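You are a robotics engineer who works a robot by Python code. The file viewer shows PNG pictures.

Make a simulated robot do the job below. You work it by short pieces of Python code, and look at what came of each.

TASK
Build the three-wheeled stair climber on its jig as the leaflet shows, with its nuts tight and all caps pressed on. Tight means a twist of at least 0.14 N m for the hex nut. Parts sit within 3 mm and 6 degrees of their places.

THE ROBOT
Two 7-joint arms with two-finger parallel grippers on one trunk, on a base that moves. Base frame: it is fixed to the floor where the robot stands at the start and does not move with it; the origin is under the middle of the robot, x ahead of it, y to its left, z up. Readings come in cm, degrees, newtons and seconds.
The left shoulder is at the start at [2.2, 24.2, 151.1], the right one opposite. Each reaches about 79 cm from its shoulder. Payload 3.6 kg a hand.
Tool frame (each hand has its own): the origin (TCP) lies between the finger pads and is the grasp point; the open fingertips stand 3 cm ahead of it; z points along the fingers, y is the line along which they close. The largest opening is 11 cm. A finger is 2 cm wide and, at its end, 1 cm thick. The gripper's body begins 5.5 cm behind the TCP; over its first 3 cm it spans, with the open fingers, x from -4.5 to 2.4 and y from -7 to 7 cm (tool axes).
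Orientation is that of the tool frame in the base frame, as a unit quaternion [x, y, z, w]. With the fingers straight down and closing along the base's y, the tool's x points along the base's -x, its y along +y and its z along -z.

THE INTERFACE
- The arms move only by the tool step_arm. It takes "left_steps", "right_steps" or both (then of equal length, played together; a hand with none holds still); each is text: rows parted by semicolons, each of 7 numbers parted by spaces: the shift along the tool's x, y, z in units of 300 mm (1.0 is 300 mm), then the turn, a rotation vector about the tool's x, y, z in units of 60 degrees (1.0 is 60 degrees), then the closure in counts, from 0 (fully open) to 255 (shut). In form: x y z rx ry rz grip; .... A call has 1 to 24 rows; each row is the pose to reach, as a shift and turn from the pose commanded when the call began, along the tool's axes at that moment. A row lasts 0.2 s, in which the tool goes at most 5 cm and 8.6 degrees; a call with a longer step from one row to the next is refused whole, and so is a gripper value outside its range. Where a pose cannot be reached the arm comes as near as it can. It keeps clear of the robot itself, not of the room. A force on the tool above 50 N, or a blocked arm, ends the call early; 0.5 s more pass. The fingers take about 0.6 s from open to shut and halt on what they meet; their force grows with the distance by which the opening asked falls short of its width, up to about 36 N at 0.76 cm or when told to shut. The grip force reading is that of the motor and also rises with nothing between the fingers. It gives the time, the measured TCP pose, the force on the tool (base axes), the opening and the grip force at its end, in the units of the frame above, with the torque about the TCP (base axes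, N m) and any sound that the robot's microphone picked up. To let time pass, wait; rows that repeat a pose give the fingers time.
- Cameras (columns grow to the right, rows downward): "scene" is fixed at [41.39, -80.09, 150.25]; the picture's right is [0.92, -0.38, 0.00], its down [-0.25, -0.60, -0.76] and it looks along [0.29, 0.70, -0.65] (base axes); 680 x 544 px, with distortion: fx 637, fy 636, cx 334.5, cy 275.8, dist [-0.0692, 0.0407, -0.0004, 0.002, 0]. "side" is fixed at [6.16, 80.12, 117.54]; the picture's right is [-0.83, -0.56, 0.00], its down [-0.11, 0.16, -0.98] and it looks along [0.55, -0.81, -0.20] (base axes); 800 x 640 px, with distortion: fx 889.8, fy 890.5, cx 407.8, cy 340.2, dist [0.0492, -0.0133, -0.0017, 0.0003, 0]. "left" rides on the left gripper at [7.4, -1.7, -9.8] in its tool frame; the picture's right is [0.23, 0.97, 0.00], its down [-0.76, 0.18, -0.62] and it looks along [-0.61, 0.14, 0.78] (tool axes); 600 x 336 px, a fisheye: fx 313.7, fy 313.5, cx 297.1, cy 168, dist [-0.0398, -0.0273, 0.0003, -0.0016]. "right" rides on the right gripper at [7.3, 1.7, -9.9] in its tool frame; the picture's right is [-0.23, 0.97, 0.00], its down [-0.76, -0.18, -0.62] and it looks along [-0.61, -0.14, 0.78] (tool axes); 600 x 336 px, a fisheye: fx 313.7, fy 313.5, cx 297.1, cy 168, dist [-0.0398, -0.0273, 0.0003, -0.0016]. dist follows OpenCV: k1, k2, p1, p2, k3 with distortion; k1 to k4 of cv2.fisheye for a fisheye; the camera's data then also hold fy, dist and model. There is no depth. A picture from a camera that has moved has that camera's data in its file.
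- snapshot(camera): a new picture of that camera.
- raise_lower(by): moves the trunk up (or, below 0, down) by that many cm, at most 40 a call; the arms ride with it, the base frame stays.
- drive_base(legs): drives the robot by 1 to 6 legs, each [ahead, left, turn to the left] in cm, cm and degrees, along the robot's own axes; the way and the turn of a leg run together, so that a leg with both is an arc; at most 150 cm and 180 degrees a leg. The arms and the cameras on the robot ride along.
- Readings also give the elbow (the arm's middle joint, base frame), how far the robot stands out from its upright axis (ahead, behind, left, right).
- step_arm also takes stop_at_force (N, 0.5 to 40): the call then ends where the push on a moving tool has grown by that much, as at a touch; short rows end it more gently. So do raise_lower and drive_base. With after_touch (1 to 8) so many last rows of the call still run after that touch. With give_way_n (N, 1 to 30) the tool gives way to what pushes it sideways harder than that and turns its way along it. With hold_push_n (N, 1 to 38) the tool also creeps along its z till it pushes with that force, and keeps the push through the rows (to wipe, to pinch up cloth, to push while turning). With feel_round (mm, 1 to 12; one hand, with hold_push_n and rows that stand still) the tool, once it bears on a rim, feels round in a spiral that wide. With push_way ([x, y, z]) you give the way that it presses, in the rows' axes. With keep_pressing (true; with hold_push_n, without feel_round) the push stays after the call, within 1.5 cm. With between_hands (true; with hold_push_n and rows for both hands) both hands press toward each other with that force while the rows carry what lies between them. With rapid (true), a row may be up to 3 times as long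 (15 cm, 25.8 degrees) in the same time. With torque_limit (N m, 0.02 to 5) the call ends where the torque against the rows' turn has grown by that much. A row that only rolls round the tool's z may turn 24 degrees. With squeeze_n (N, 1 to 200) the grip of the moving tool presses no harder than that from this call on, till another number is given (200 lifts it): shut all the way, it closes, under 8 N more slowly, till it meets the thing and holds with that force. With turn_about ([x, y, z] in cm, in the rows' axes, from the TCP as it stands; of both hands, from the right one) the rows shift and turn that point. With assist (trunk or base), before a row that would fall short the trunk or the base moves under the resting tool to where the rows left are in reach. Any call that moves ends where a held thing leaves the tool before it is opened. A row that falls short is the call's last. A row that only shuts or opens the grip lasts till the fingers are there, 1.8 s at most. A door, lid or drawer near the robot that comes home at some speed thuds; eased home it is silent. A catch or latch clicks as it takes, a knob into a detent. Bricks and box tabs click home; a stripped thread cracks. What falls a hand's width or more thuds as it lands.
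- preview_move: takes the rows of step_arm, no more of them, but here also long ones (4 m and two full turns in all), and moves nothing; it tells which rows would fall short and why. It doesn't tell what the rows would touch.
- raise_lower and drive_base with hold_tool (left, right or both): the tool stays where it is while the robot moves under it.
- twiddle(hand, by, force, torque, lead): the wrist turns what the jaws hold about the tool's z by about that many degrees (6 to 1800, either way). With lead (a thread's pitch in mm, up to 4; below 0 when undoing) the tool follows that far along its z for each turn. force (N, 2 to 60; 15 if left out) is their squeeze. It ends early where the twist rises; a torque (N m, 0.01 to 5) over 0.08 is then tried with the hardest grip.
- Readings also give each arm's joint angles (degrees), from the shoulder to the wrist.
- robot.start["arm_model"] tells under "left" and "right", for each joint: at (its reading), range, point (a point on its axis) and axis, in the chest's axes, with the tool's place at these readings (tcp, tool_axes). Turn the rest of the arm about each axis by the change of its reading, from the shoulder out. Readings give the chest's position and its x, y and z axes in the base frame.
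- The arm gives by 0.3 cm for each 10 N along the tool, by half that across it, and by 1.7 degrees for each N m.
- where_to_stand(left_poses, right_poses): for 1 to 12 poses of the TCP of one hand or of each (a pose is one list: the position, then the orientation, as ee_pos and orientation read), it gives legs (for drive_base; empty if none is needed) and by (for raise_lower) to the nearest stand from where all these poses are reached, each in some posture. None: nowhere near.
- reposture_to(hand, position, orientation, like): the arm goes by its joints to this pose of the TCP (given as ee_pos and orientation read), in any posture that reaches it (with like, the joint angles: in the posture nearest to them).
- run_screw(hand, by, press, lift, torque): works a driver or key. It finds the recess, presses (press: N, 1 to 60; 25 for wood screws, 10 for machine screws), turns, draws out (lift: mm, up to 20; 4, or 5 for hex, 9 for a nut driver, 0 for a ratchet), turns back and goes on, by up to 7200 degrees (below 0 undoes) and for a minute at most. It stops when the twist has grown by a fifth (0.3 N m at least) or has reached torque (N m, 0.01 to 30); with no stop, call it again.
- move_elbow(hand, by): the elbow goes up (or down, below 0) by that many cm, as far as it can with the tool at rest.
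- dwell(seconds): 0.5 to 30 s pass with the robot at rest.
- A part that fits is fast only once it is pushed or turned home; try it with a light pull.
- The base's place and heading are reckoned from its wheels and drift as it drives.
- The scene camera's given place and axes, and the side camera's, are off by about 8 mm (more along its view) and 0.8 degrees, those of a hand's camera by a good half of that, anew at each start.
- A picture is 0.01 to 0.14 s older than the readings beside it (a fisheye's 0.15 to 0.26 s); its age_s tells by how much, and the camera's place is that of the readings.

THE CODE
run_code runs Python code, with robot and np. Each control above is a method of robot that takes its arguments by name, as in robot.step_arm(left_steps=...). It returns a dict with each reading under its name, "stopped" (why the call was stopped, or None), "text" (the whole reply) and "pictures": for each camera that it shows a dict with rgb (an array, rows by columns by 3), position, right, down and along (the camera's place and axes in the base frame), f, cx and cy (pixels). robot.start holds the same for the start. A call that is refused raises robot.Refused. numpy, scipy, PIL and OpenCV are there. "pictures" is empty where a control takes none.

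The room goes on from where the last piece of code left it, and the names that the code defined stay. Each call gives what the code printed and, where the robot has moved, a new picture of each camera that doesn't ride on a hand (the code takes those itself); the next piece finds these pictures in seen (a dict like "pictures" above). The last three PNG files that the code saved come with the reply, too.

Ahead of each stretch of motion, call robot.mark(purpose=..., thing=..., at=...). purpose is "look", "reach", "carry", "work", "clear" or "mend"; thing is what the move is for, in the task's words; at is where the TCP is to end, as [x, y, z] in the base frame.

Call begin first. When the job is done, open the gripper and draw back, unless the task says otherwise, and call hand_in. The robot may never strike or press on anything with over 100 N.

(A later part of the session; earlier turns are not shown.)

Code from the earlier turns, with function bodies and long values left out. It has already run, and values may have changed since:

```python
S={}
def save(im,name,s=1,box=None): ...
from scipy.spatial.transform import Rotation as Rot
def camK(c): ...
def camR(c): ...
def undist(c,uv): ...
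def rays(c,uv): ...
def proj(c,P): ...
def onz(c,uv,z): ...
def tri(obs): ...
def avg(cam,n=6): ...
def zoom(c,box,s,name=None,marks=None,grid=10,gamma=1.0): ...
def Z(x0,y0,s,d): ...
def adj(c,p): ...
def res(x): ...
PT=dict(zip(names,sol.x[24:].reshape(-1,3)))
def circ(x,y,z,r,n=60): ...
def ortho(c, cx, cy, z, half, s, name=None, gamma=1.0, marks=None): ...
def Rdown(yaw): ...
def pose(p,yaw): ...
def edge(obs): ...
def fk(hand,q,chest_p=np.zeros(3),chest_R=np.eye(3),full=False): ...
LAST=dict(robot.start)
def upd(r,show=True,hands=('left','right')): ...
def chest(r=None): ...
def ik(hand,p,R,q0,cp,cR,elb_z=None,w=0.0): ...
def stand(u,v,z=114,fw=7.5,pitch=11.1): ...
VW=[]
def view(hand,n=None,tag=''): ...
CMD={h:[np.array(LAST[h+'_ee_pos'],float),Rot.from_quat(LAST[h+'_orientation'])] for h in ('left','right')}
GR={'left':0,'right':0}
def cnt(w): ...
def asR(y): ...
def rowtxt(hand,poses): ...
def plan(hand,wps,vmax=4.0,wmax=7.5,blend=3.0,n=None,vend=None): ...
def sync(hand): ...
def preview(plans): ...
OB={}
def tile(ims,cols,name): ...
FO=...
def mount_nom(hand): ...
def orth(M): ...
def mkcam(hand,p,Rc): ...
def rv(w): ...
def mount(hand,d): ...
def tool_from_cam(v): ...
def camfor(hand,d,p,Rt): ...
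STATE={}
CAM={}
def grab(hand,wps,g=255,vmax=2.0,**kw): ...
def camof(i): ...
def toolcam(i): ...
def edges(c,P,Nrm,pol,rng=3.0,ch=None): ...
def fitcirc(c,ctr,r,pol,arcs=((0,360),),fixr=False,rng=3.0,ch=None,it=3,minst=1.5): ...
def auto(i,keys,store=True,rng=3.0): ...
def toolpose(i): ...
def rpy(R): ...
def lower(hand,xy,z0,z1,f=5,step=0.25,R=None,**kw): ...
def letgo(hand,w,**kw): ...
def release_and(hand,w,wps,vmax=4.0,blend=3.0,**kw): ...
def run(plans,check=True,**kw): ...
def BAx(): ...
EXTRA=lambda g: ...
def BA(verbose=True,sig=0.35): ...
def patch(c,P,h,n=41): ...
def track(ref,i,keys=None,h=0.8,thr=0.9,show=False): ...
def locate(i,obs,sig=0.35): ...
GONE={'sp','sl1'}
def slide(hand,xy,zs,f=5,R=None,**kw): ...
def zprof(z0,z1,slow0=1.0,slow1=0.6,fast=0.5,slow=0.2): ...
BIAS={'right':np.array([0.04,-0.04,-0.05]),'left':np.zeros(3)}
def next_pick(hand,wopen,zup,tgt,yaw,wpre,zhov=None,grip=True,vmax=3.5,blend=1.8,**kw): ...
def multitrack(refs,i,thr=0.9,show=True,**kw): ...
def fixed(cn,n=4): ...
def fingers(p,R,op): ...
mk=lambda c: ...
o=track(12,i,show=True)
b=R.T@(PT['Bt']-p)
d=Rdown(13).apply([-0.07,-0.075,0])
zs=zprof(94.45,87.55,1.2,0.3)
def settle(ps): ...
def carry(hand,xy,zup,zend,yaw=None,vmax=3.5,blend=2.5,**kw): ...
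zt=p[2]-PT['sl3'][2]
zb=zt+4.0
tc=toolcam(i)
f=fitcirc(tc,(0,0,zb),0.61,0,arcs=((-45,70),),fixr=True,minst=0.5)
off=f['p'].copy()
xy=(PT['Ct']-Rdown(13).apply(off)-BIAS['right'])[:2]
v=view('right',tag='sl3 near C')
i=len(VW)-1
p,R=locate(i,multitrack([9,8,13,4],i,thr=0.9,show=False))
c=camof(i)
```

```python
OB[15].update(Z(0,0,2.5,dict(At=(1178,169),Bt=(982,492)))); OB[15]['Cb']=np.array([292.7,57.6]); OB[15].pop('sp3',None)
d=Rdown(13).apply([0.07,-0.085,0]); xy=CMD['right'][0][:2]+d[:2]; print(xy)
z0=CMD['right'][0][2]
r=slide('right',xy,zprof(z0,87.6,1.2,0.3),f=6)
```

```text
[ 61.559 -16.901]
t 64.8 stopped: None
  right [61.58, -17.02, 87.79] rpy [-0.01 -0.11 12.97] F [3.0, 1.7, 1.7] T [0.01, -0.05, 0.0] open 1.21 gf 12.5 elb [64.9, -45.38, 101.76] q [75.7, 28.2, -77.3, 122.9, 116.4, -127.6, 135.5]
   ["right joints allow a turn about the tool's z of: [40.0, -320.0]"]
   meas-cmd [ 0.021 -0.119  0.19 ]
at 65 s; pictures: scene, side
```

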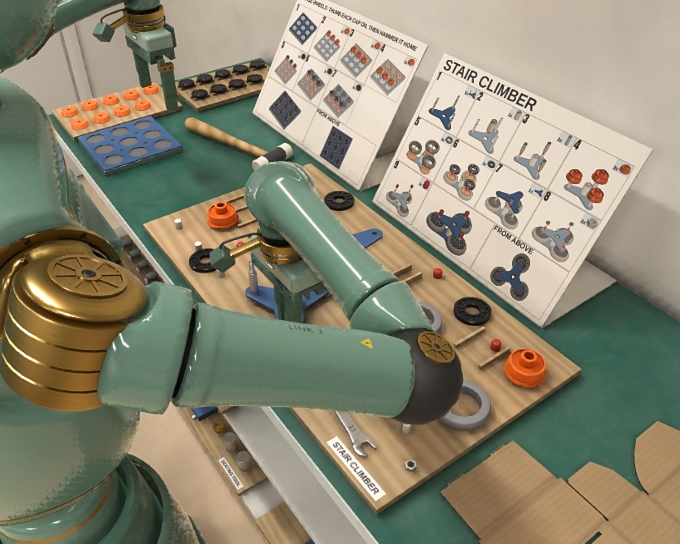

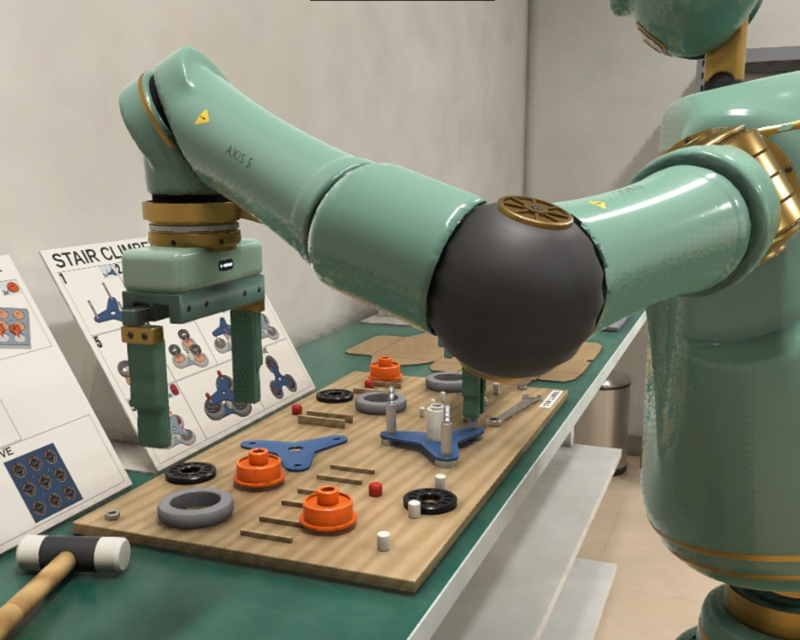

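```python
BA()
ZB=float(np.mean([PT[k][2] for k in('cNL','cFL','cFR','cNR')])); print('board',ZB)
for k in('hub1','hub2','hub3','At','Bt','Ct','O','Pc','P1','P2','P3','nut1','nut2','nut3'): print(k,PT[k])
sd=dict(CAM['side']); sd['rgb']=S['side']['rgb']; sc=dict(CAM['scene']); sc['rgb']=S['scene']['rgb']
def prof(c,xy,z0,pr,n=70): return [proj(c,circ(xy[0],xy[1],z0+z,r,n)) for r,z in pr]
HUB=[(1.05,3.9),(2.55,2.7),(2.95,0.95),(2.95,0.65)]
ims=[zoom(sd,(290,475,365,545),9,marks=prof(sd,PT['hub1'],ZB,HUB)),zoom(sd,(290,475,365,545),9)]
for nm,c,uv,z in [('tyre1',sc,(150+772.5/6,155+177/6),1.75),('tyre2',sc,(340+384/5,250+335/5),1.75),('tyre3',sc,(340+610/5,250+752/5),1.75),('disc1',sc,(150+334/6,155+623/6),.75),('disc2',sc,(150+1133/6,155+263/6),.75),('disc3',sc,(340+661/5,250+296/5),.75)]:
    PT[nm]=onz(c,uv,ZB+z)[0]; print(nm,PT[nm])
ims+=[zoom(sd,(150,475,240,545),7.5,marks=prof(sd,PT['tyre1'],ZB,[(2.57,1.75),(3.8,0.875),(3.5,0)])),zoom(sd,(390,470,465,540),9,marks=prof(sd,PT['disc1'],ZB,[(1.1,.75),(2.9,.75),(2.9,0)]))]
tile(ims,2,'a.png')
```

```text
mL [-0.272 -0.198 -0.65   0.007 -0.367 -0.282] +- [0.06  0.04  0.087 0.112 0.189 0.095]
mR [-0.104  0.155 -0.047  0.182 -0.492 -0.301] +- [0.048 0.023 0.091 0.057 0.088 0.074]
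fin [0.983 3.004 0.1  ] +- [0.01  0.049 0.024]
scene 0.60/2.4 | side 0.83/3.0 | right 0.79/2.4 | left 0.95/2.1 | 0 0.86/2.5 | 2 0.69/1.7 | 1 0.80/2.0 | 3 0.82/1.7 | 4 1.27/2.8 | 6 0.83/2.3 | 8 0.92/2.7 | 9 0.95/3.2 | 11 0.61/1.5 | 13 0.77/1.9 | 14 0.24/0.3 | 15 0.89/2.1 | fleft 0.79/1.3 | fright 0.67/1.2 | geo 0.44/1.0 | 
board 81.37401081652628
hub1 [59.858 15.208 85.231]
hub2 [73.682 10.385 85.242]
hub3 [ 89.207 -35.997  85.24 ]
At [59.303 -6.392 88.84 ]
Bt [69.528 -9.554 88.845]
Ct [ 61.678 -16.829  88.814]
O [ 63.504 -10.931  82.724]
Pc [77.647 -0.313 81.772]
P1 [73.387  4.208 81.774]
P2 [83.653  1.124 81.789]
P3 [75.822 -6.248 81.787]
nut1 [79.254 25.833 81.982]
nut2 [ 80.161 -12.052  81.994]
nut3 [ 67.726 -43.088  81.979]
tyre1 [72.558 20.586 83.124]
tyre2 [ 79.874 -21.741  83.124]
tyre3 [ 77.985 -37.823  83.124]
disc1 [54.276  4.968 82.124]
disc2 [81.902 12.999 82.124]
disc3 [ 89.101 -22.612  82.124]
at 65 s; pictures: a.png
```

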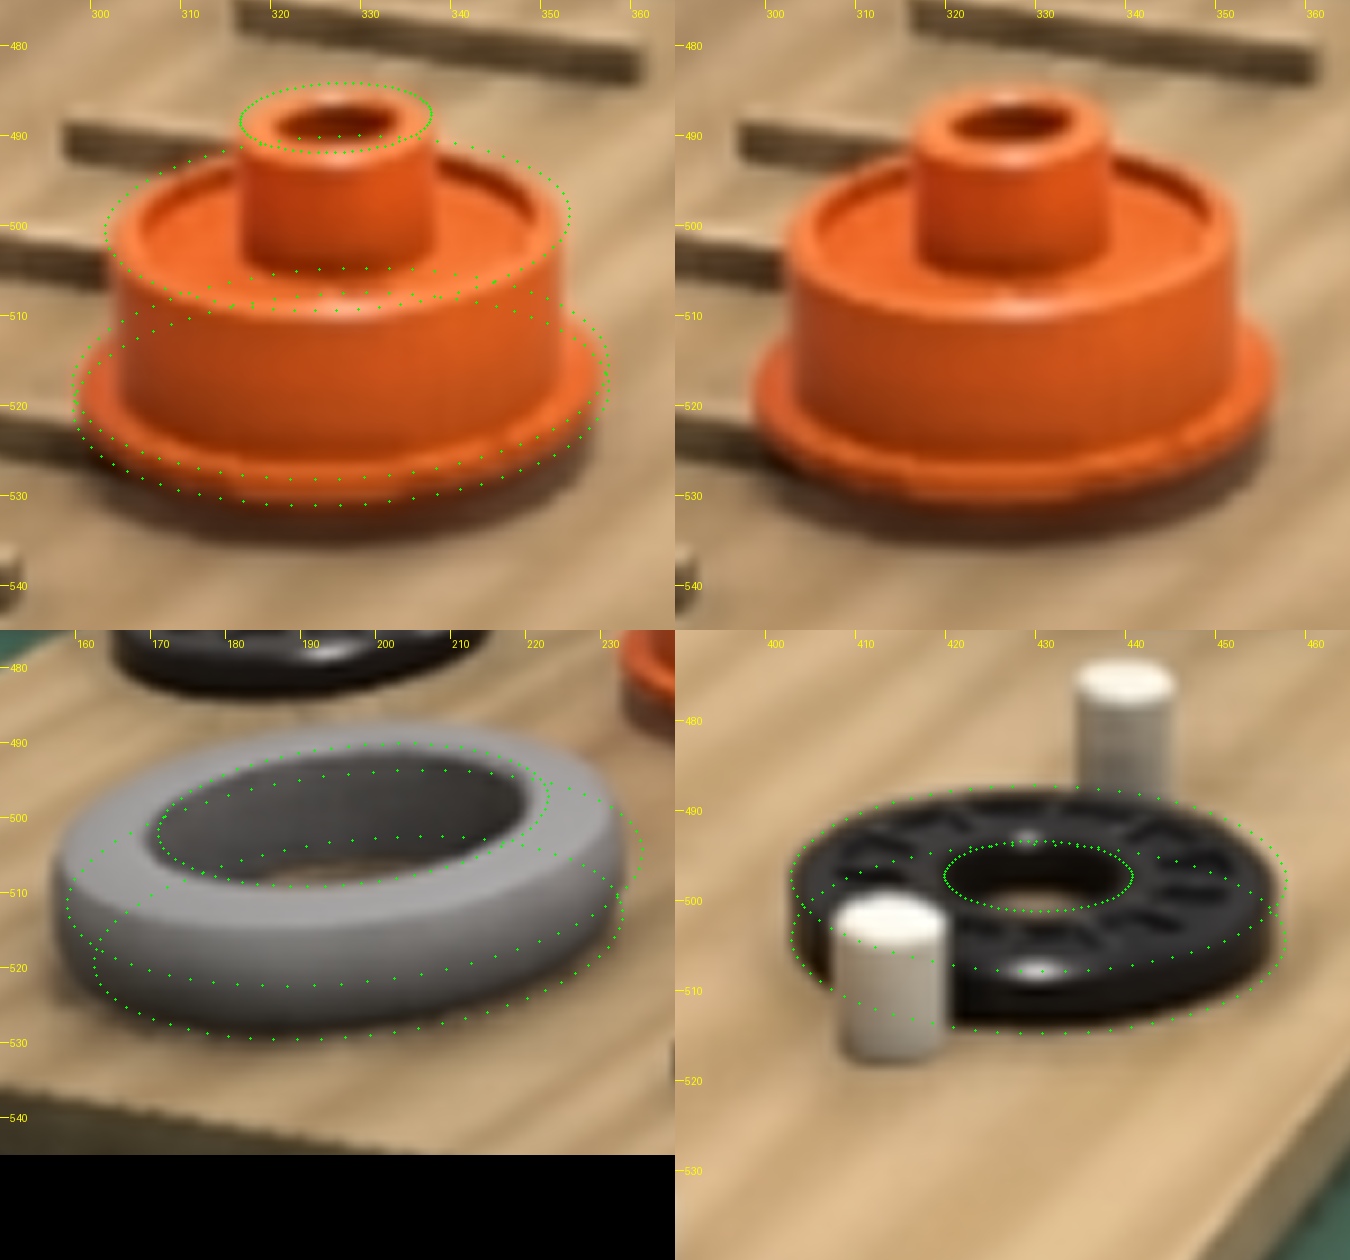

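```python
def next_hover(hand,wopen,zup,tgt,yaw,wpre,vmax=3.8,blend=1.8,**kw):
    p=CMD[hand][0].copy(); t=np.array(tgt,float)-BIAS[hand]
    pre=letgo(hand,wopen) if wopen else []
    if wopen: GR[hand]=cnt(wopen)
    wps=[((p[0],p[1],zup),None,None),((t[0],t[1],zup),yaw,cnt(wpre)),((t[0],t[1],t[2]),yaw,None)]
    ps=plan(hand,wps,vmax=vmax,blend=blend)
    if len(ps)>21: ps=plan(hand,wps,vmax=vmax,blend=blend,n=21)
    return run({hand:pre+settle(ps)},**kw)
BIAS['right']=np.array([0.03,-0.03,0.08])
robot.mark(purpose='reach',thing='orange hub (right)',at=[89.2,-36.0,85.7])
r=next_hover('right',2.6,93.8,(*PT['hub3'][:2],89.3),13,6.8)
v=view('right',tag='above hub3'); i=len(VW)-1
c=camof(i); f=fitcirc(c,PT['hub3'],0.66,1); print(f['p'],f['r'],f['res'],tool_from_cam(v)[0])
zoom(v,(0,0,600,336),2.5,'a.png',grid=20,marks=[f['E']]+prof(c,f['p'],ZB,[(2.5,2.65),(2.9,.95)]))
```

```text
t 68.5 stopped: None
  right [89.12, -36.07, 89.41] rpy [-0.33  0.15 12.86] F [0.1, 0.5, -0.3] T [-0.01, 0.01, -0.01] open 6.88 gf 0.1 elb [63.87, -50.2, 103.06] q [73.4, 36.2, -48.1, 69.7, 107.0, -130.4, 68.8]
   ["right joints allow a turn about the tool's z of: [110.0, -250.0]"]
   meas-cmd [-0.057 -0.103  0.19 ]
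view 16 right above hub3 [ 81.58 -36.03  99.21] [ 89.12 -36.07  89.41]
[ 89.233 -36.163  85.24 ] 0.6769240618680918 0.12282185992732278 [ 89.107 -36.146  89.368]
at 69 s; pictures: scene, side, a.png
```

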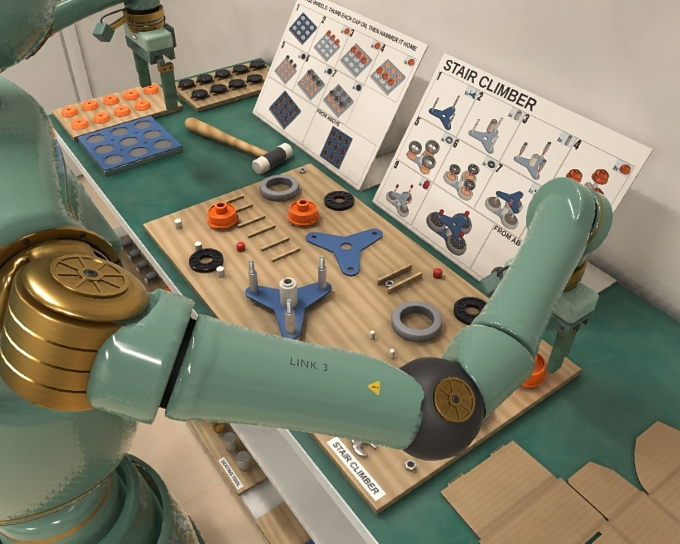

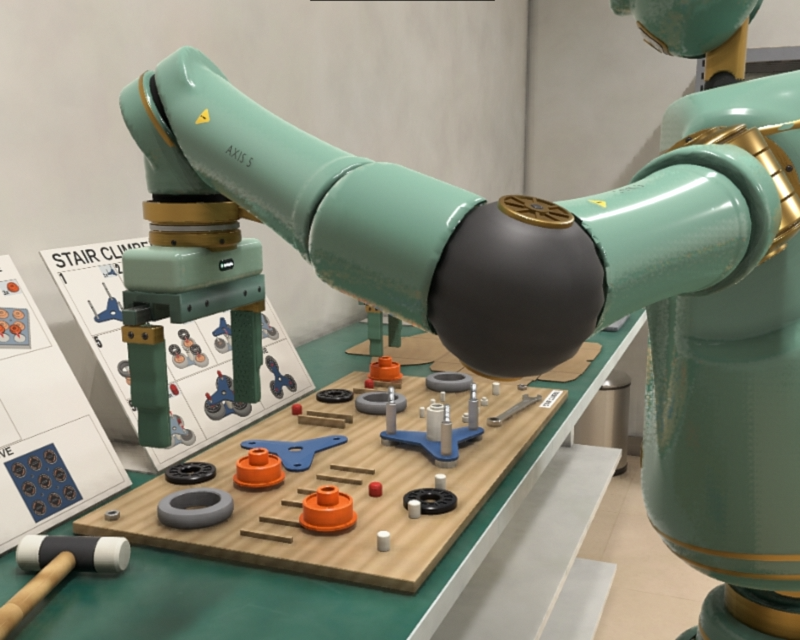

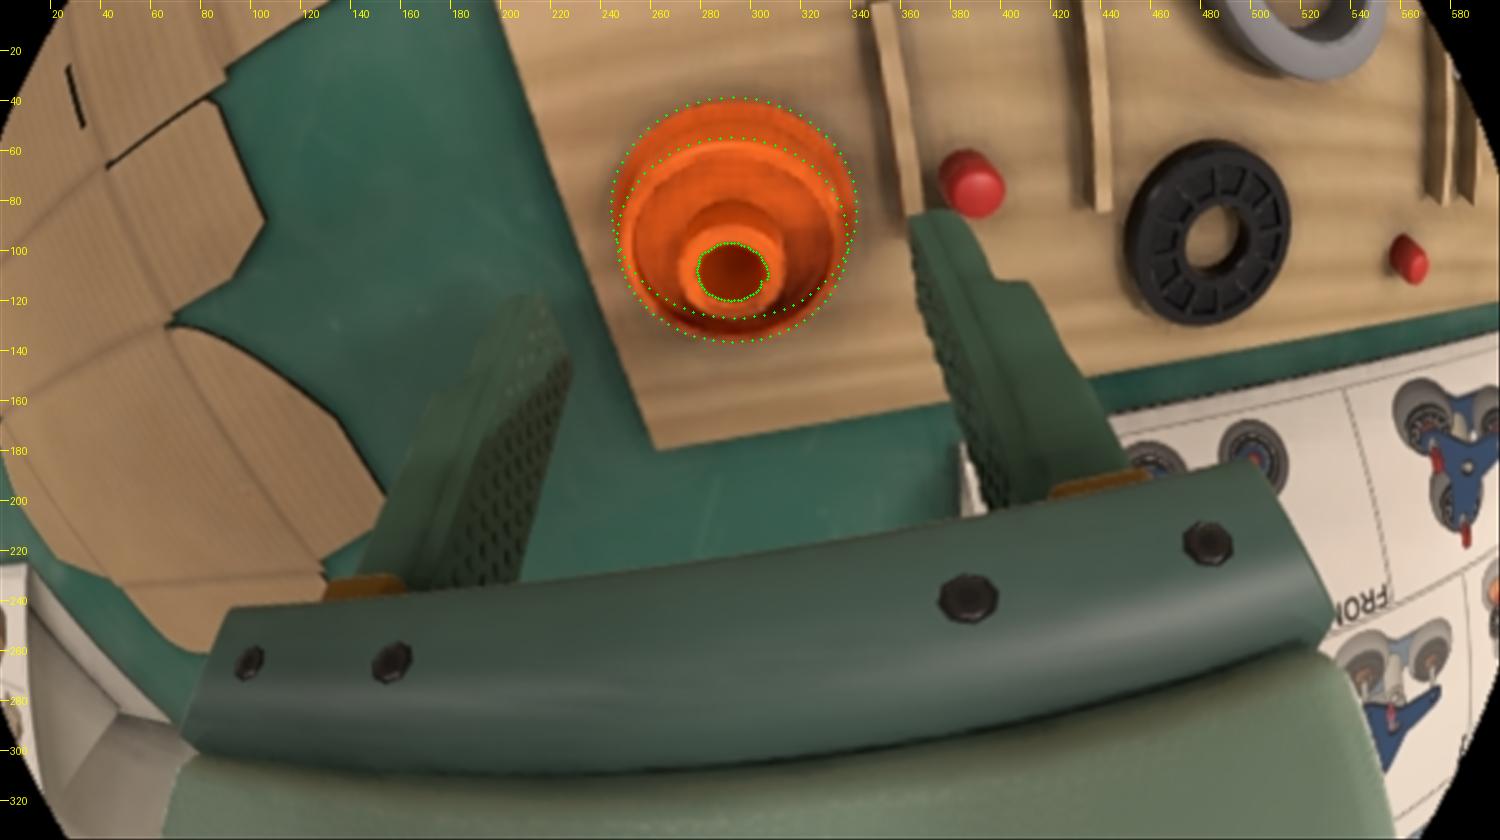

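```python
tp=tool_from_cam(VW[16])[0]; xy=CMD['right'][0][:2]+(f['p']-tp)[:2]; print(xy)
# note the caps and disc seen here
c=camof(16)
for nm,uv,z in [('cap3',(975/2.5,192/2.5),1.4),('cap2',(1413/2.5,266/2.5),1.4)]: PT[nm]=onz(c,uv,ZB+z)[0]; print(nm,PT[nm])
g=fitcirc(c,PT['disc3'],1.08,0); print('disc3',g['p'],g['r'])
r=grab('right',[((xy[0],xy[1],87.3),13,cnt(6.3)),((xy[0],xy[1],85.7),13,None)],squeeze_n=20)
v=view('right',tag='hub3 gripped'); i=len(VW)-1; GONE.add('hub3')
zc=np.mean([tool_from_cam(v)[0][2],v['tcp'][2]-0.07]); zb=zc-ZB; print('hub bottom at tool z',zb)
tc=toolcam(i)
def hubfit(tc,zb):
    f1=fitcirc(tc,(0,0,zb-3.86),0.67,1); f2=fitcirc(tc,(0,0,zb-0.9),2.9,0,arcs=((-50,50),),fixr=True,rng=4)
    print('hub hole',f1['p'],f1['r'],'flange',f2['p'],f2['res']); return f1,f2
f1,f2=hubfit(tc,zb); zoom(tc,(200,30,390,220),4,'a.png',marks=[f1['E'],f2['E']])
assert 4.6<LAST['right_opening']<5.3
off=np.array([f1['p'][0],f1['p'][1],zb])
xy=(PT['Ct']-Rdown(13).apply(off)-BIAS['right'])[:2]
robot.mark(purpose='carry',thing='orange hub (right)',at=[xy[0],xy[1],87.1])
r=carry('right',xy,95.0,88.84+zb+0.4)
v=view('right',tag='hub3 near C'); i=len(VW)-1
p,R=locate(i,multitrack([15,9,13],i,thr=0.9,show=False)); print('Ct in tool',R.T@(PT['Ct']-p))
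f1,f2=hubfit(toolcam(i),zb)
c=camof(i); zoom(v,(0,0,600,336),2.5,'c.png',grid=20,marks=list(OB[i].values()))
```

```text
[ 89.303 -35.984]
cap3 [ 88.243 -30.583  82.774]
cap2 [ 88.372 -13.894  82.774]
disc3 [ 89.158 -22.817  82.124] 1.1589912648985092
t 70.9 stopped: None
  right [89.38, -35.9, 85.88] rpy [ 0.01  0.11 12.86] F [-0.2, 0.5, 0.9] T [0.0, 0.02, 0.01] open 4.9 gf 17.7 elb [63.57, -49.32, 101.66] q [70.1, 34.6, -47.2, 66.8, 100.6, -124.4, 63.1]
   ["right joints allow a turn about the tool's z of: [110.0, -230.0]"]
   meas-cmd [0.077 0.084 0.18 ]
view 17 right hub3 gripped [ 81.84 -35.87  95.62] [ 89.38 -35.9   85.88]
hub bottom at tool z 4.40233337398449
hub hole [0.104 0.005 0.542] 0.7430444792488478 flange [0.113 0.028 3.502] 0.19637525258297858
t 74.5 stopped: None
  right [61.61, -17.05, 93.68] rpy [-0.11  0.01 12.86] F [0.8, 0.4, -0.2] T [0.0, 0.03, 0.01] open 4.89 gf 16.8 elb [67.12, -45.01, 106.76] q [86.4, 28.3, -76.6, 124.0, 128.5, -128.3, 139.3]
   ["right joints allow a turn about the tool's z of: [90.0, -330.0]"]
   meas-cmd [-0.14  -0.269  0.038]
view 18 right hub3 near C [ 54.19 -16.8  103.49] [ 61.61 -17.05  93.68]
view 18 n 8 rms 0.85 tool [ 61.754 -16.881  93.799] [-0.111 -0.059 13.004] tool-cmd [ 0.004 -0.099  0.157]
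Ct in tool [0.068 0.077 4.985]
hub hole [0.099 0.007 0.542] 0.7456454273704973 flange [0.131 0.04  3.502] 0.292260656479245
at 75 s; pictures: scene, side, a.png, c.png
```

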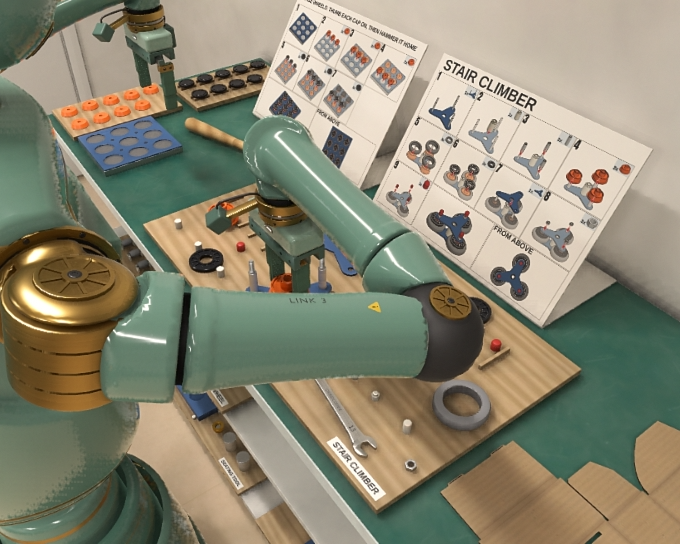

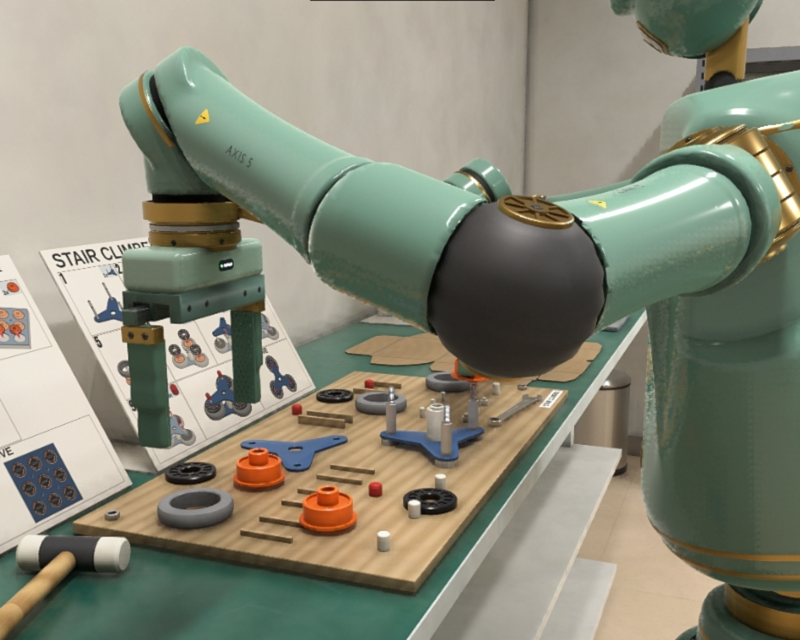

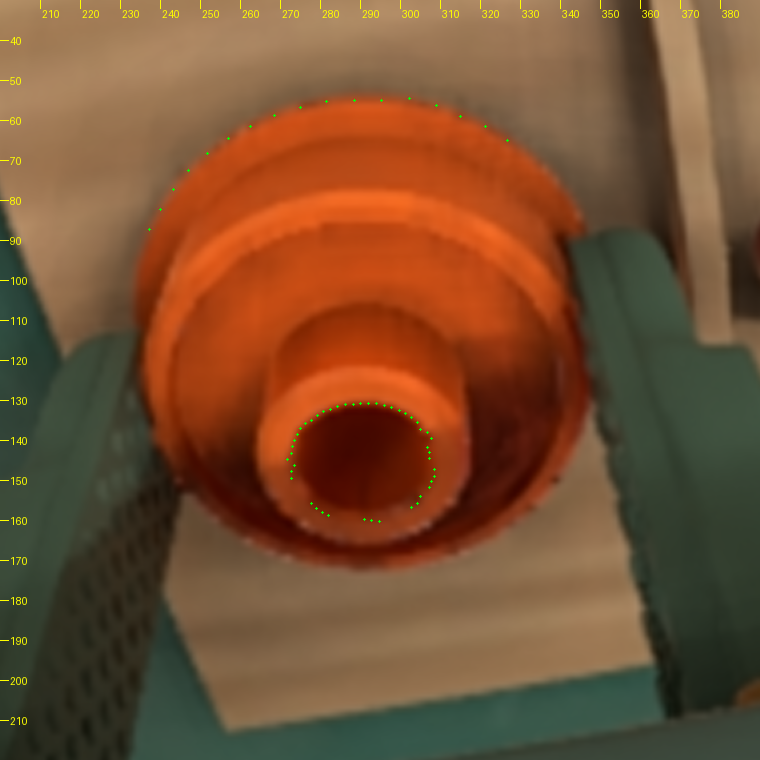

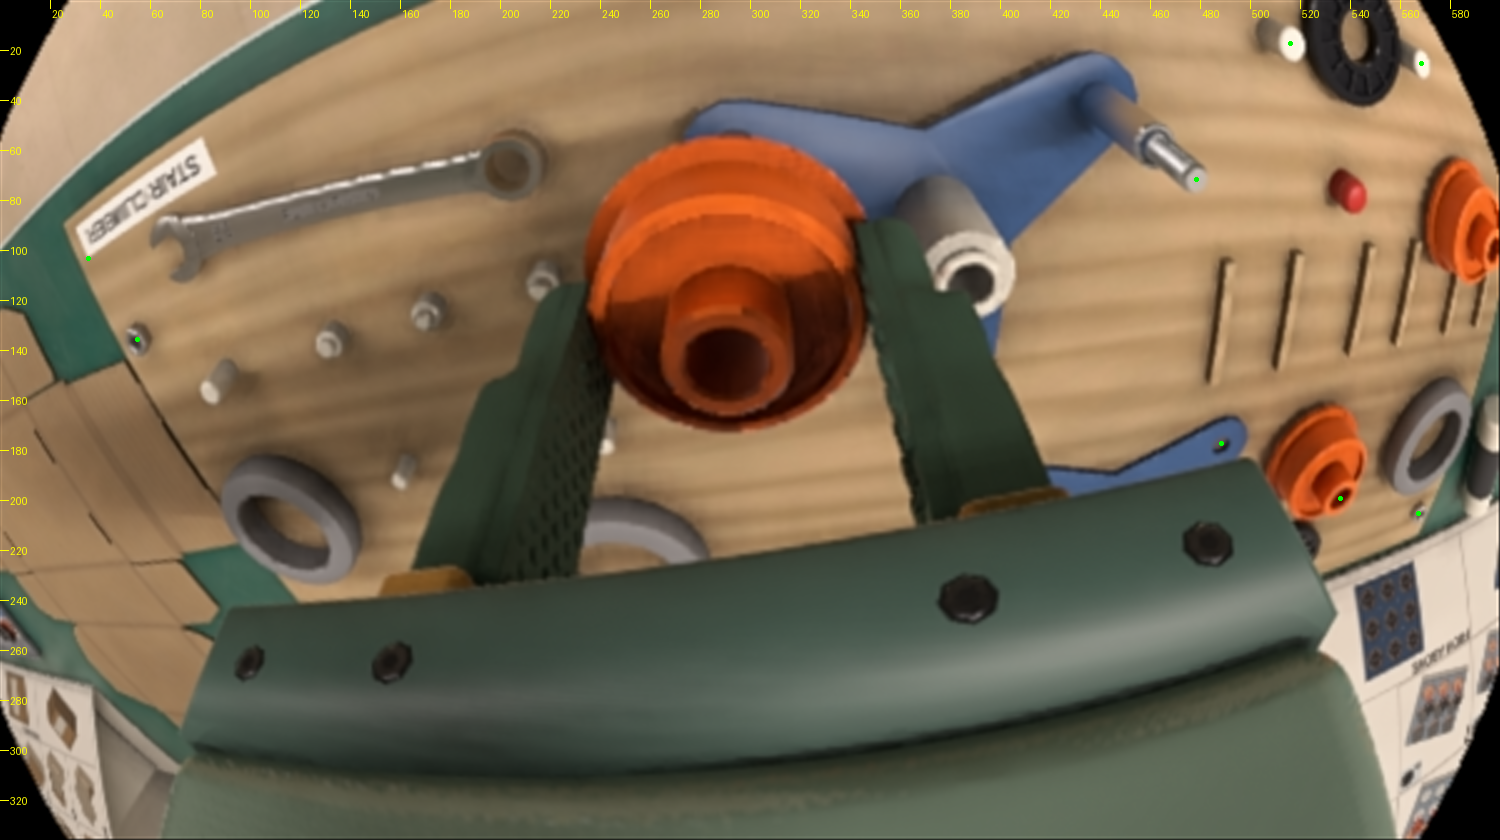

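```python
def zsteps(z0,segs):
    zs=[];z=z0
    for z1,st in segs:
        if z1>=z: continue
        n=int(np.ceil((z-z1)/st-1e-6)); zs+=list(z+(z1-z)*np.arange(1,n+1)/n); z=z1
    return zs
d=Rdown(13).apply([-0.04,0.06,0]); xy=CMD['right'][0][:2]+d[:2]; z0=CMD['right'][0][2]
zs=zsteps(z0,[(93.0,.3),(91.3,.5),(90.5,.22),(87.5,.5),(86.75,.2)]); print(len(zs))
r=slide('right',xy,zs,f=6)
v=view('right',tag='hub3 down'); zoom(v,(180,20,420,220),4,'a.png')
```

```text
21
t 79.3 stopped: stopped in row 21 (right hand): the force on the tool changed by as much as was asked; the commanded pose now lies on the row's line, as far along as the tool got
  right [61.68, -16.78, 87.19] rpy [-0.01 -0.11 13.21] F [0.2, 0.3, 1.5] T [-0.03, -0.04, 0.0] open 4.89 gf 17.1 elb [64.99, -45.24, 101.78] q [74.9, 28.0, -77.6, 121.8, 114.7, -126.7, 134.1]
   ["right joints allow a turn about the tool's z of: [40.0, -320.0]", "stopped in row 21 (right hand): the force on the tool changed by as much as was asked; the commanded pose now lies on the row's line, as far along as the tool got"]
   meas-cmd [-0.096 -0.066  0.44 ]
view 19 right hub3 down [ 54.26 -16.79  97.05] [ 61.68 -16.78  87.19]
at 79 s; pictures: scene, side, a.png
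```

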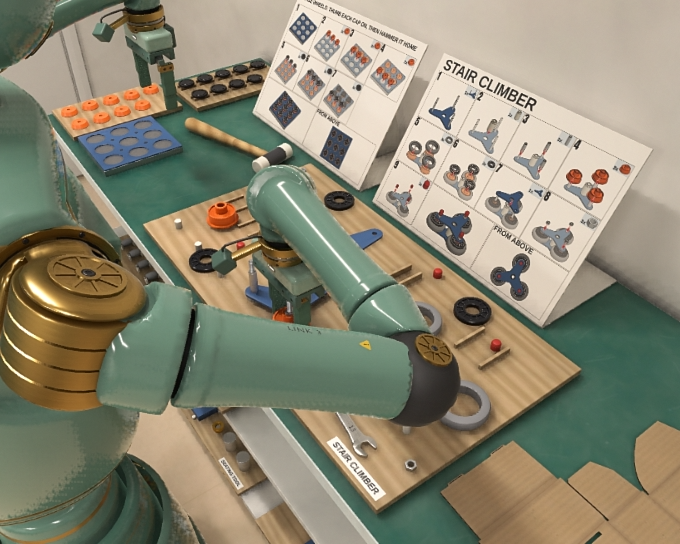

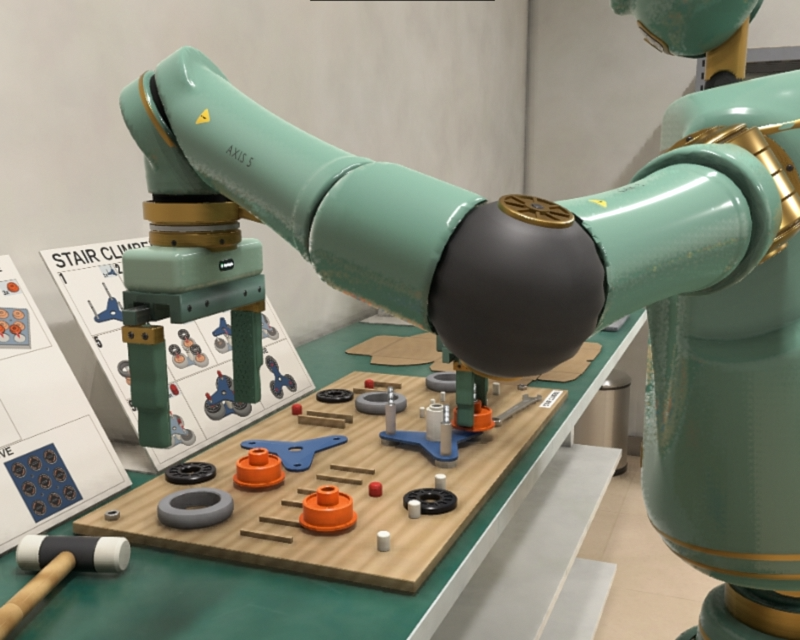

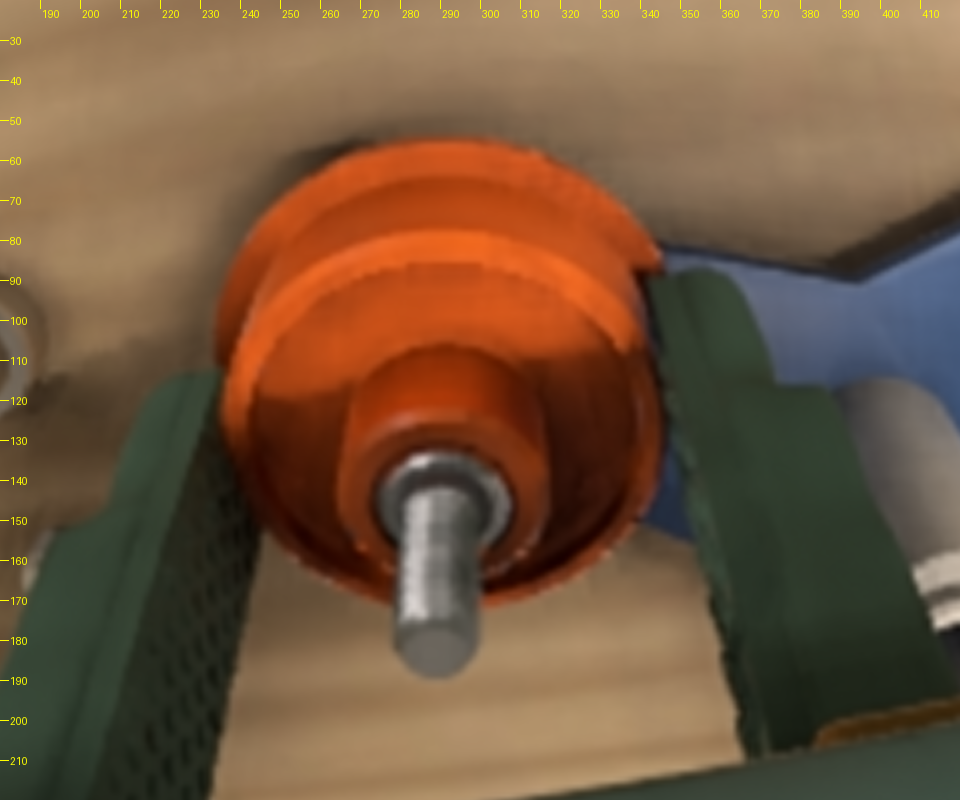

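```python
BIAS['right']=np.array([0.03,-0.03,-0.03])
robot.mark(purpose='reach',thing='grey tyre (right)',at=[78.0,-37.8,84.7])
r=next_hover('right',6.0,93.6,(*PT['tyre3'][:2],88.0),13,9.2)
v=view('right',tag='above tyre3'); iT3=len(VW)-1
c=camof(iT3); f=fitcirc(c,(*PT['tyre3'][:2],ZB+1.65),2.52,0,arcs=((-60,90),(150,240))); print(f['p'],f['r'],f['res'],tool_from_cam(v)[0])
zoom(v,(0,0,600,336),2,'a.png',grid=20,marks=[f['E']])
sync('left'); CMD['left'][1]=Rot.from_matrix(tool_from_cam(dict(robot.snapshot(camera='left')['pictures']['left'],hand='left'))[1])
robot.mark(purpose='reach',thing='orange hub (near left)',at=[59.9,15.2,85.7])
ps=plan('left',[((59.86,15.2,93.5),13,cnt(6.8)),((59.86,15.2,89.5),13,None)],vmax=3.8,blend=2.5)
r=run({'left':settle(ps)})
v=view('left',tag='above hub1'); i=len(VW)-1
c=camof(i); f=fitcirc(c,PT['hub1'],0.66,1,rng=4); print(f['p'],f['r'],f['res'],tool_from_cam(v)[0])
zoom(v,(0,0,600,336),2.5,'b.png',grid=20,marks=[f['E']]+[proj(c,PT[k]) for k in('hub2','P1','P2','P3','Pc','At','Bt','Ct','nut1','peg1','peg2','peg3','spT')])
```

```text
t 83.0 stopped: None
  right [77.8, -37.85, 88.04] rpy [-0.01 -0.11 12.86] F [-0.3, -0.9, 0.6] T [0.03, 0.0, -0.01] open 9.18 gf 0.0 elb [58.41, -59.04, 102.93] q [63.3, 55.0, -52.0, 103.9, 114.4, -124.2, 83.7]
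   ["right joints allow a turn about the tool's z of: [90.0, -270.0]"]
   meas-cmd [-0.155 -0.057  0.01 ]
view 20 right above tyre3 [ 70.47 -37.71  97.9 ] [ 77.8  -37.85  88.04]
[ 78.004 -37.921  83.024] 2.498740230835727 0.8944734828535973 [ 78.001 -37.758  88.061]
t 85.7 stopped: None
  left [59.97, 15.27, 89.39] rpy [-0.24 -0.09 13.1 ] F [0.0, -0.1, 0.5] T [0.0, 0.01, 0.03] open 6.8 gf 0.0 elb [38.66, 33.89, 101.83] q [63.3, 50.1, -54.4, 119.8, 120.8, -133.1, 109.0]
   ["left joints allow a turn about the tool's z of: [300.0, -70.0]"]
   meas-cmd [ 0.11  0.07 -0.11]
view 21 left above hub1 [53.03 11.92 99.18] [59.97 15.27 89.39]
[59.606 15.229 85.231] 0.6826060541181208 0.2796164946282621 [59.877 15.31  89.355]
at 86 s; pictures: scene, side, a.png, b.png
```

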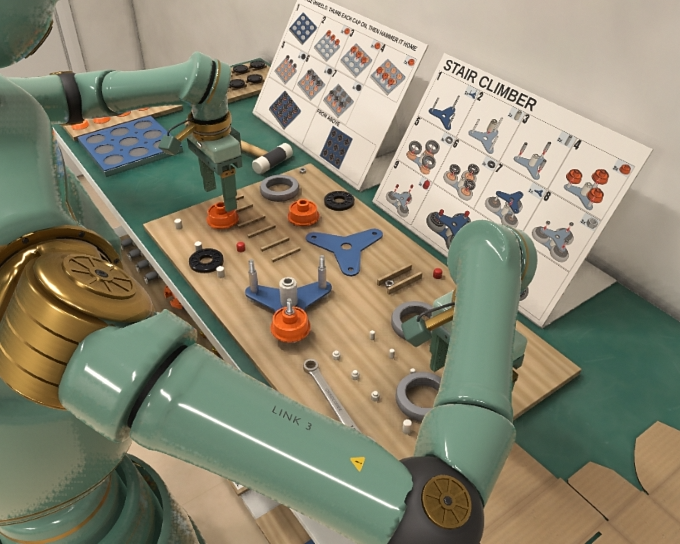

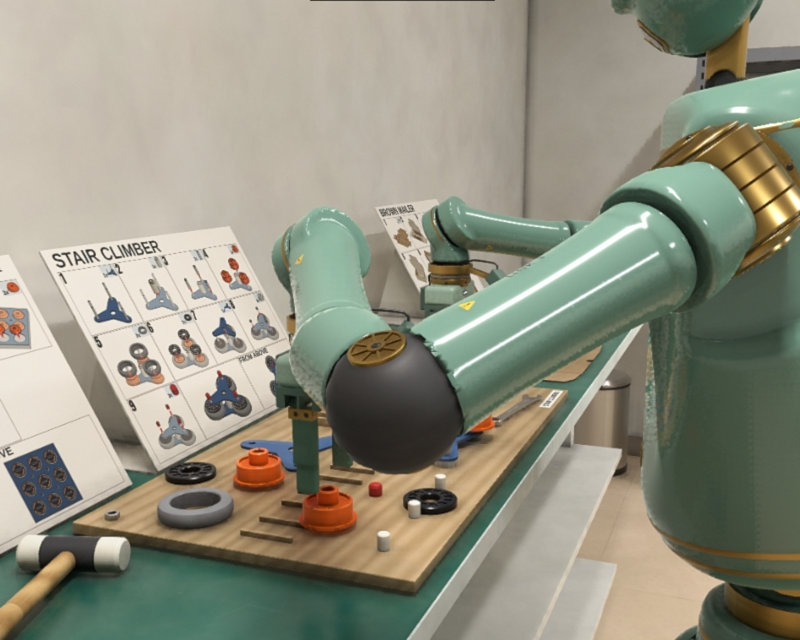

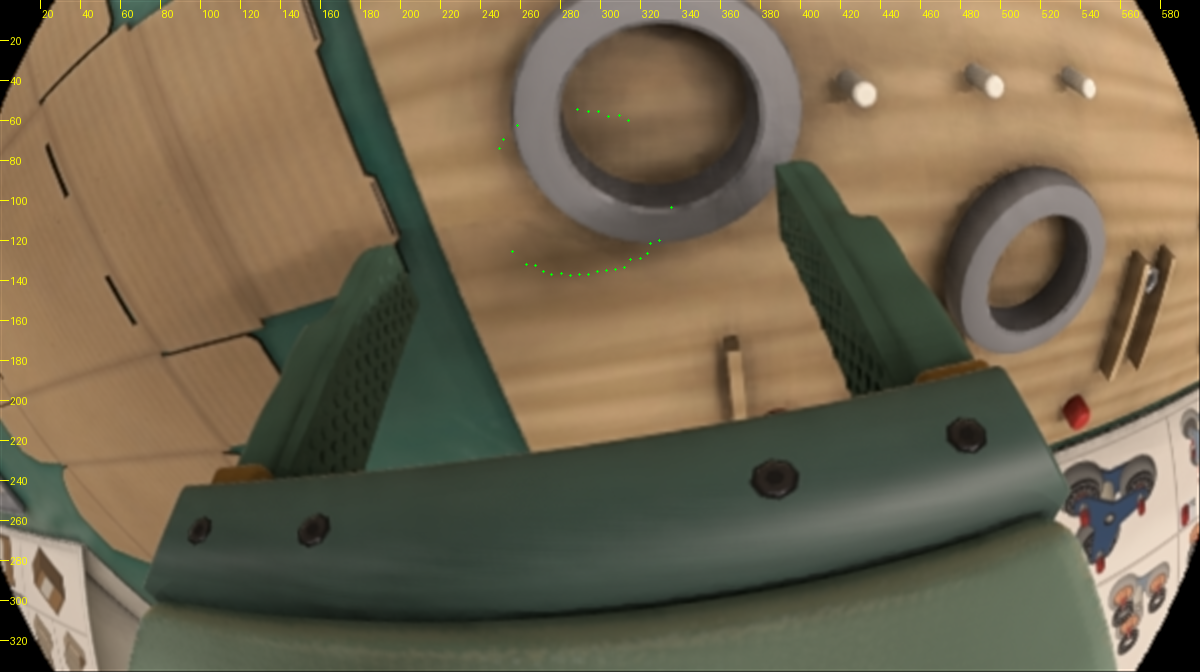

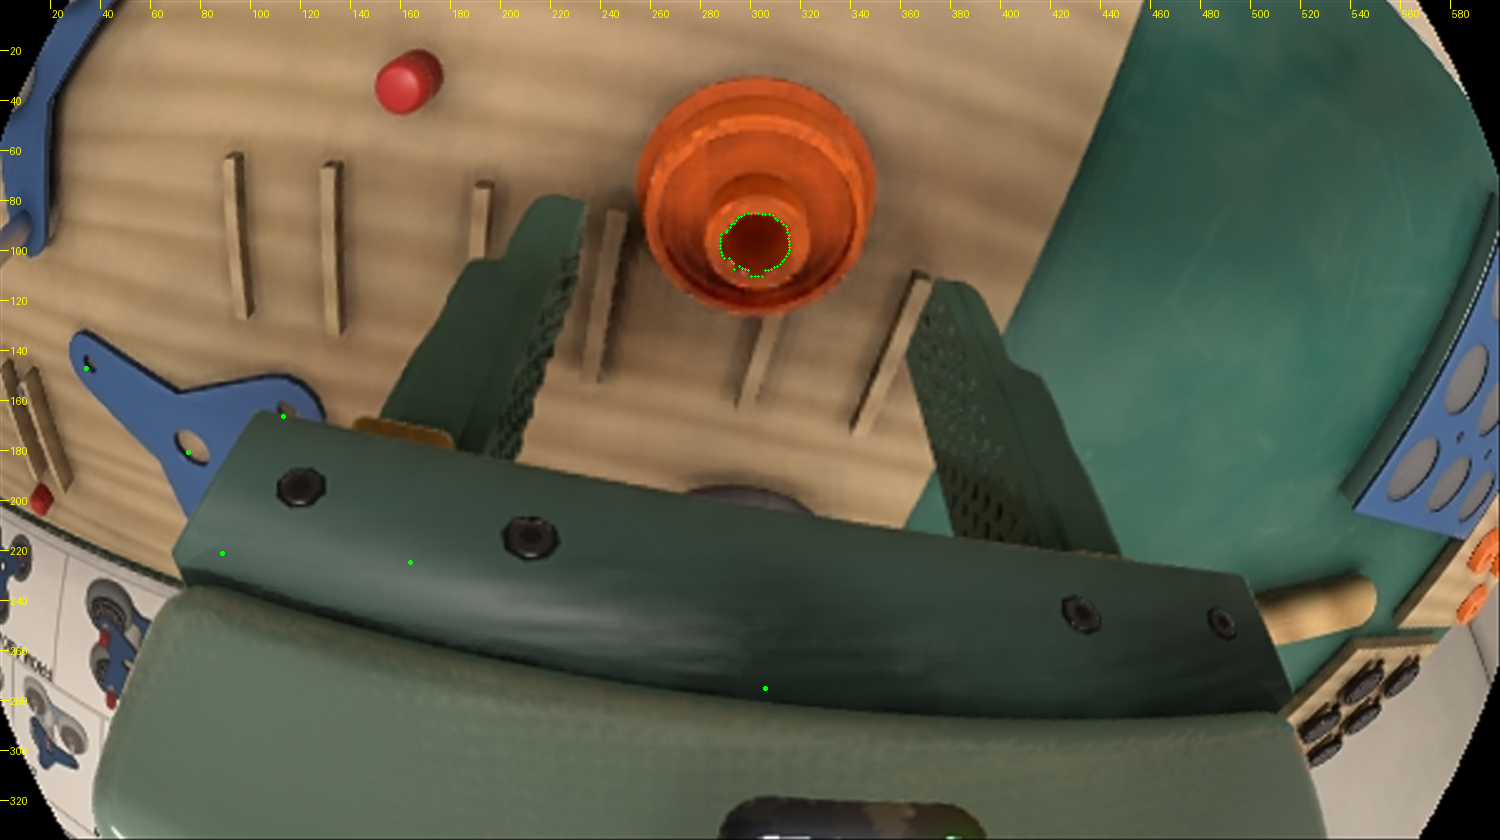

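```python
c=camof(iT3); g0=onz(c,(330,57),ZB+1.65)[0]; f=fitcirc(c,g0,2.52,0,arcs=((-80,100),)); print('tyre3 now',f['p'],f['r'],f['res']); PT['tyre3']=f['p']
c=camof(21)
tile([zoom(c,(20,125,70,175),8),zoom(c,(60,150,130,200),6),zoom(c,(140,10,190,60),8),zoom(c,(205,65,255,125),7,gamma=0.6),zoom(c,(350,100,400,160),7,gamma=0.6)],3,'a.png')
s_=fixed('side'); sc_=fixed('scene')
pl,Rl=tool_from_cam(VW[21])
tile([zoom(s_,(280,430,380,510),7,marks=[(proj(s_,fingers(pl,Rl,7.0)),(255,0,0))]),zoom(sc_,(180,160,260,240),7,marks=[(proj(sc_,fingers(pl,Rl,7.0)),(255,0,0))])],2,'b.png')
```

```text
tyre3 now [ 75.739 -35.864  83.024] 2.5329962063707336 0.10139296974307915
at 86 s; pictures: a.png, b.png
```

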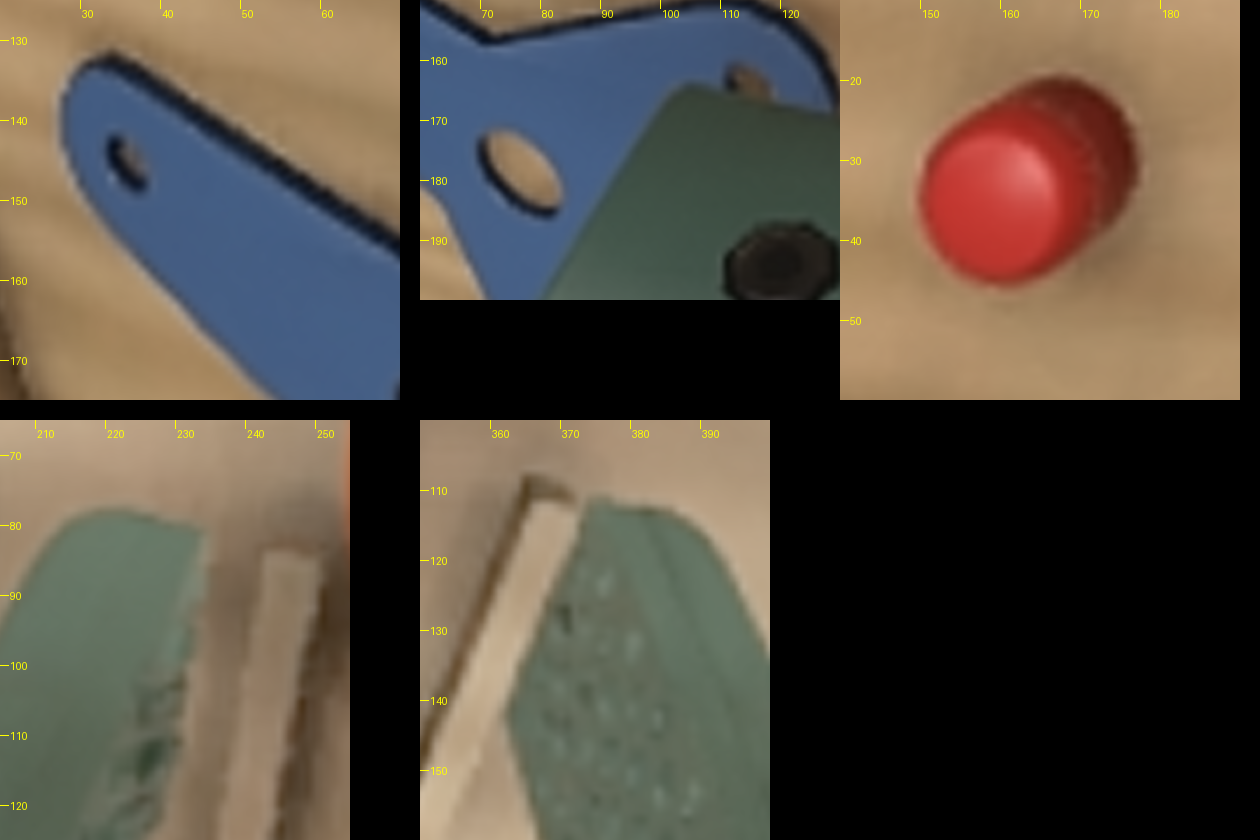

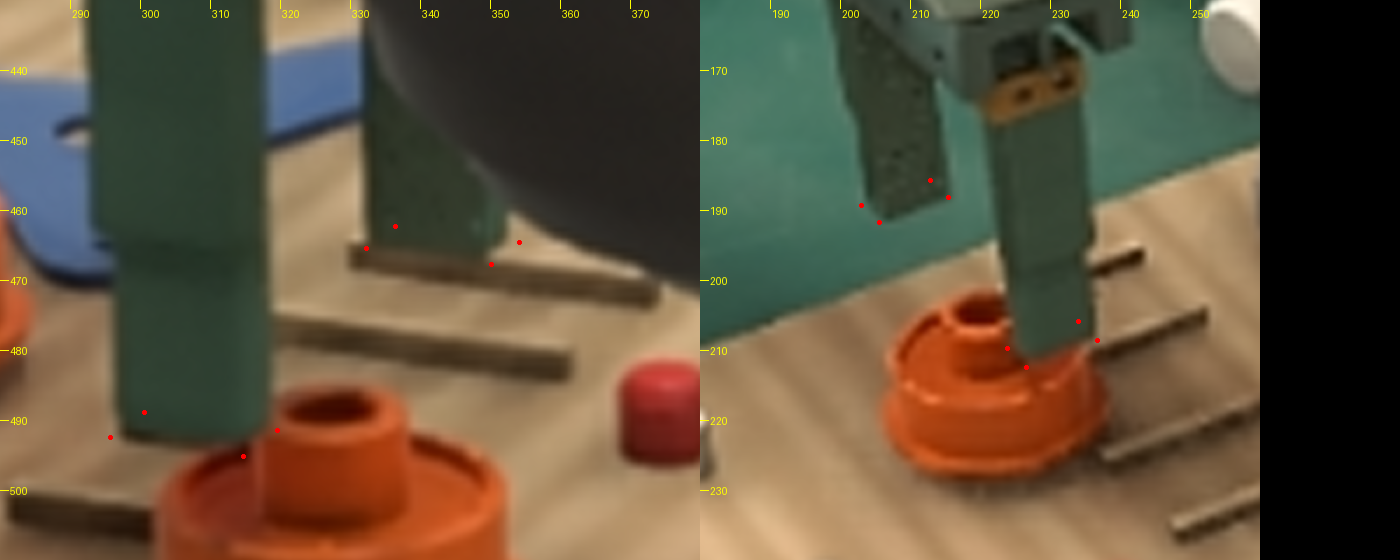

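```python
FO['left']+=[(6.8,1,-1,(234.4,80.4)),(6.8,1,1,(374.2,110.4)),(6.8,-1,1,(361.8,141.8))]
c=camof(21); f=fitcirc(c,(59.6,15.23,85.23),0.67,1)
OB[21]=dict(hub1=f['uv'],P3=np.array([35.8,145.6]),Pc=np.array([76.6,178.8]),P1=np.array([114.5,164.6]),cap1=np.array([159.2,36.0]),r1a=np.array([93.2,62.5]),r1b=np.array([98.3,126.5]),r2a=np.array([132.2,66.5]),r2b=np.array([135,133]))
c=camof(21); PT['cap1']=onz(c,OB[21]['cap1'],ZB+1.5)[0]
for k in('r1a','r1b','r2a','r2b'): PT[k]=onz(c,OB[21][k],ZB+0.4)[0]
ims=[]
for i in (21,1,4,8,15,13):
    c=camof(i)
    for ks in (('r1a','r2a'),('r1b','r2b'),('cap1',)):
        u=proj(c,[PT[k] for k in ks]); m=u.mean(0)
        ims.append(zoom(c,(m[0]-30,m[1]-15,m[0]+30,m[1]+15),8,marks=[u]))
tile(ims,3,'a.png')
```

```text
at 86 s; pictures: a.png
```

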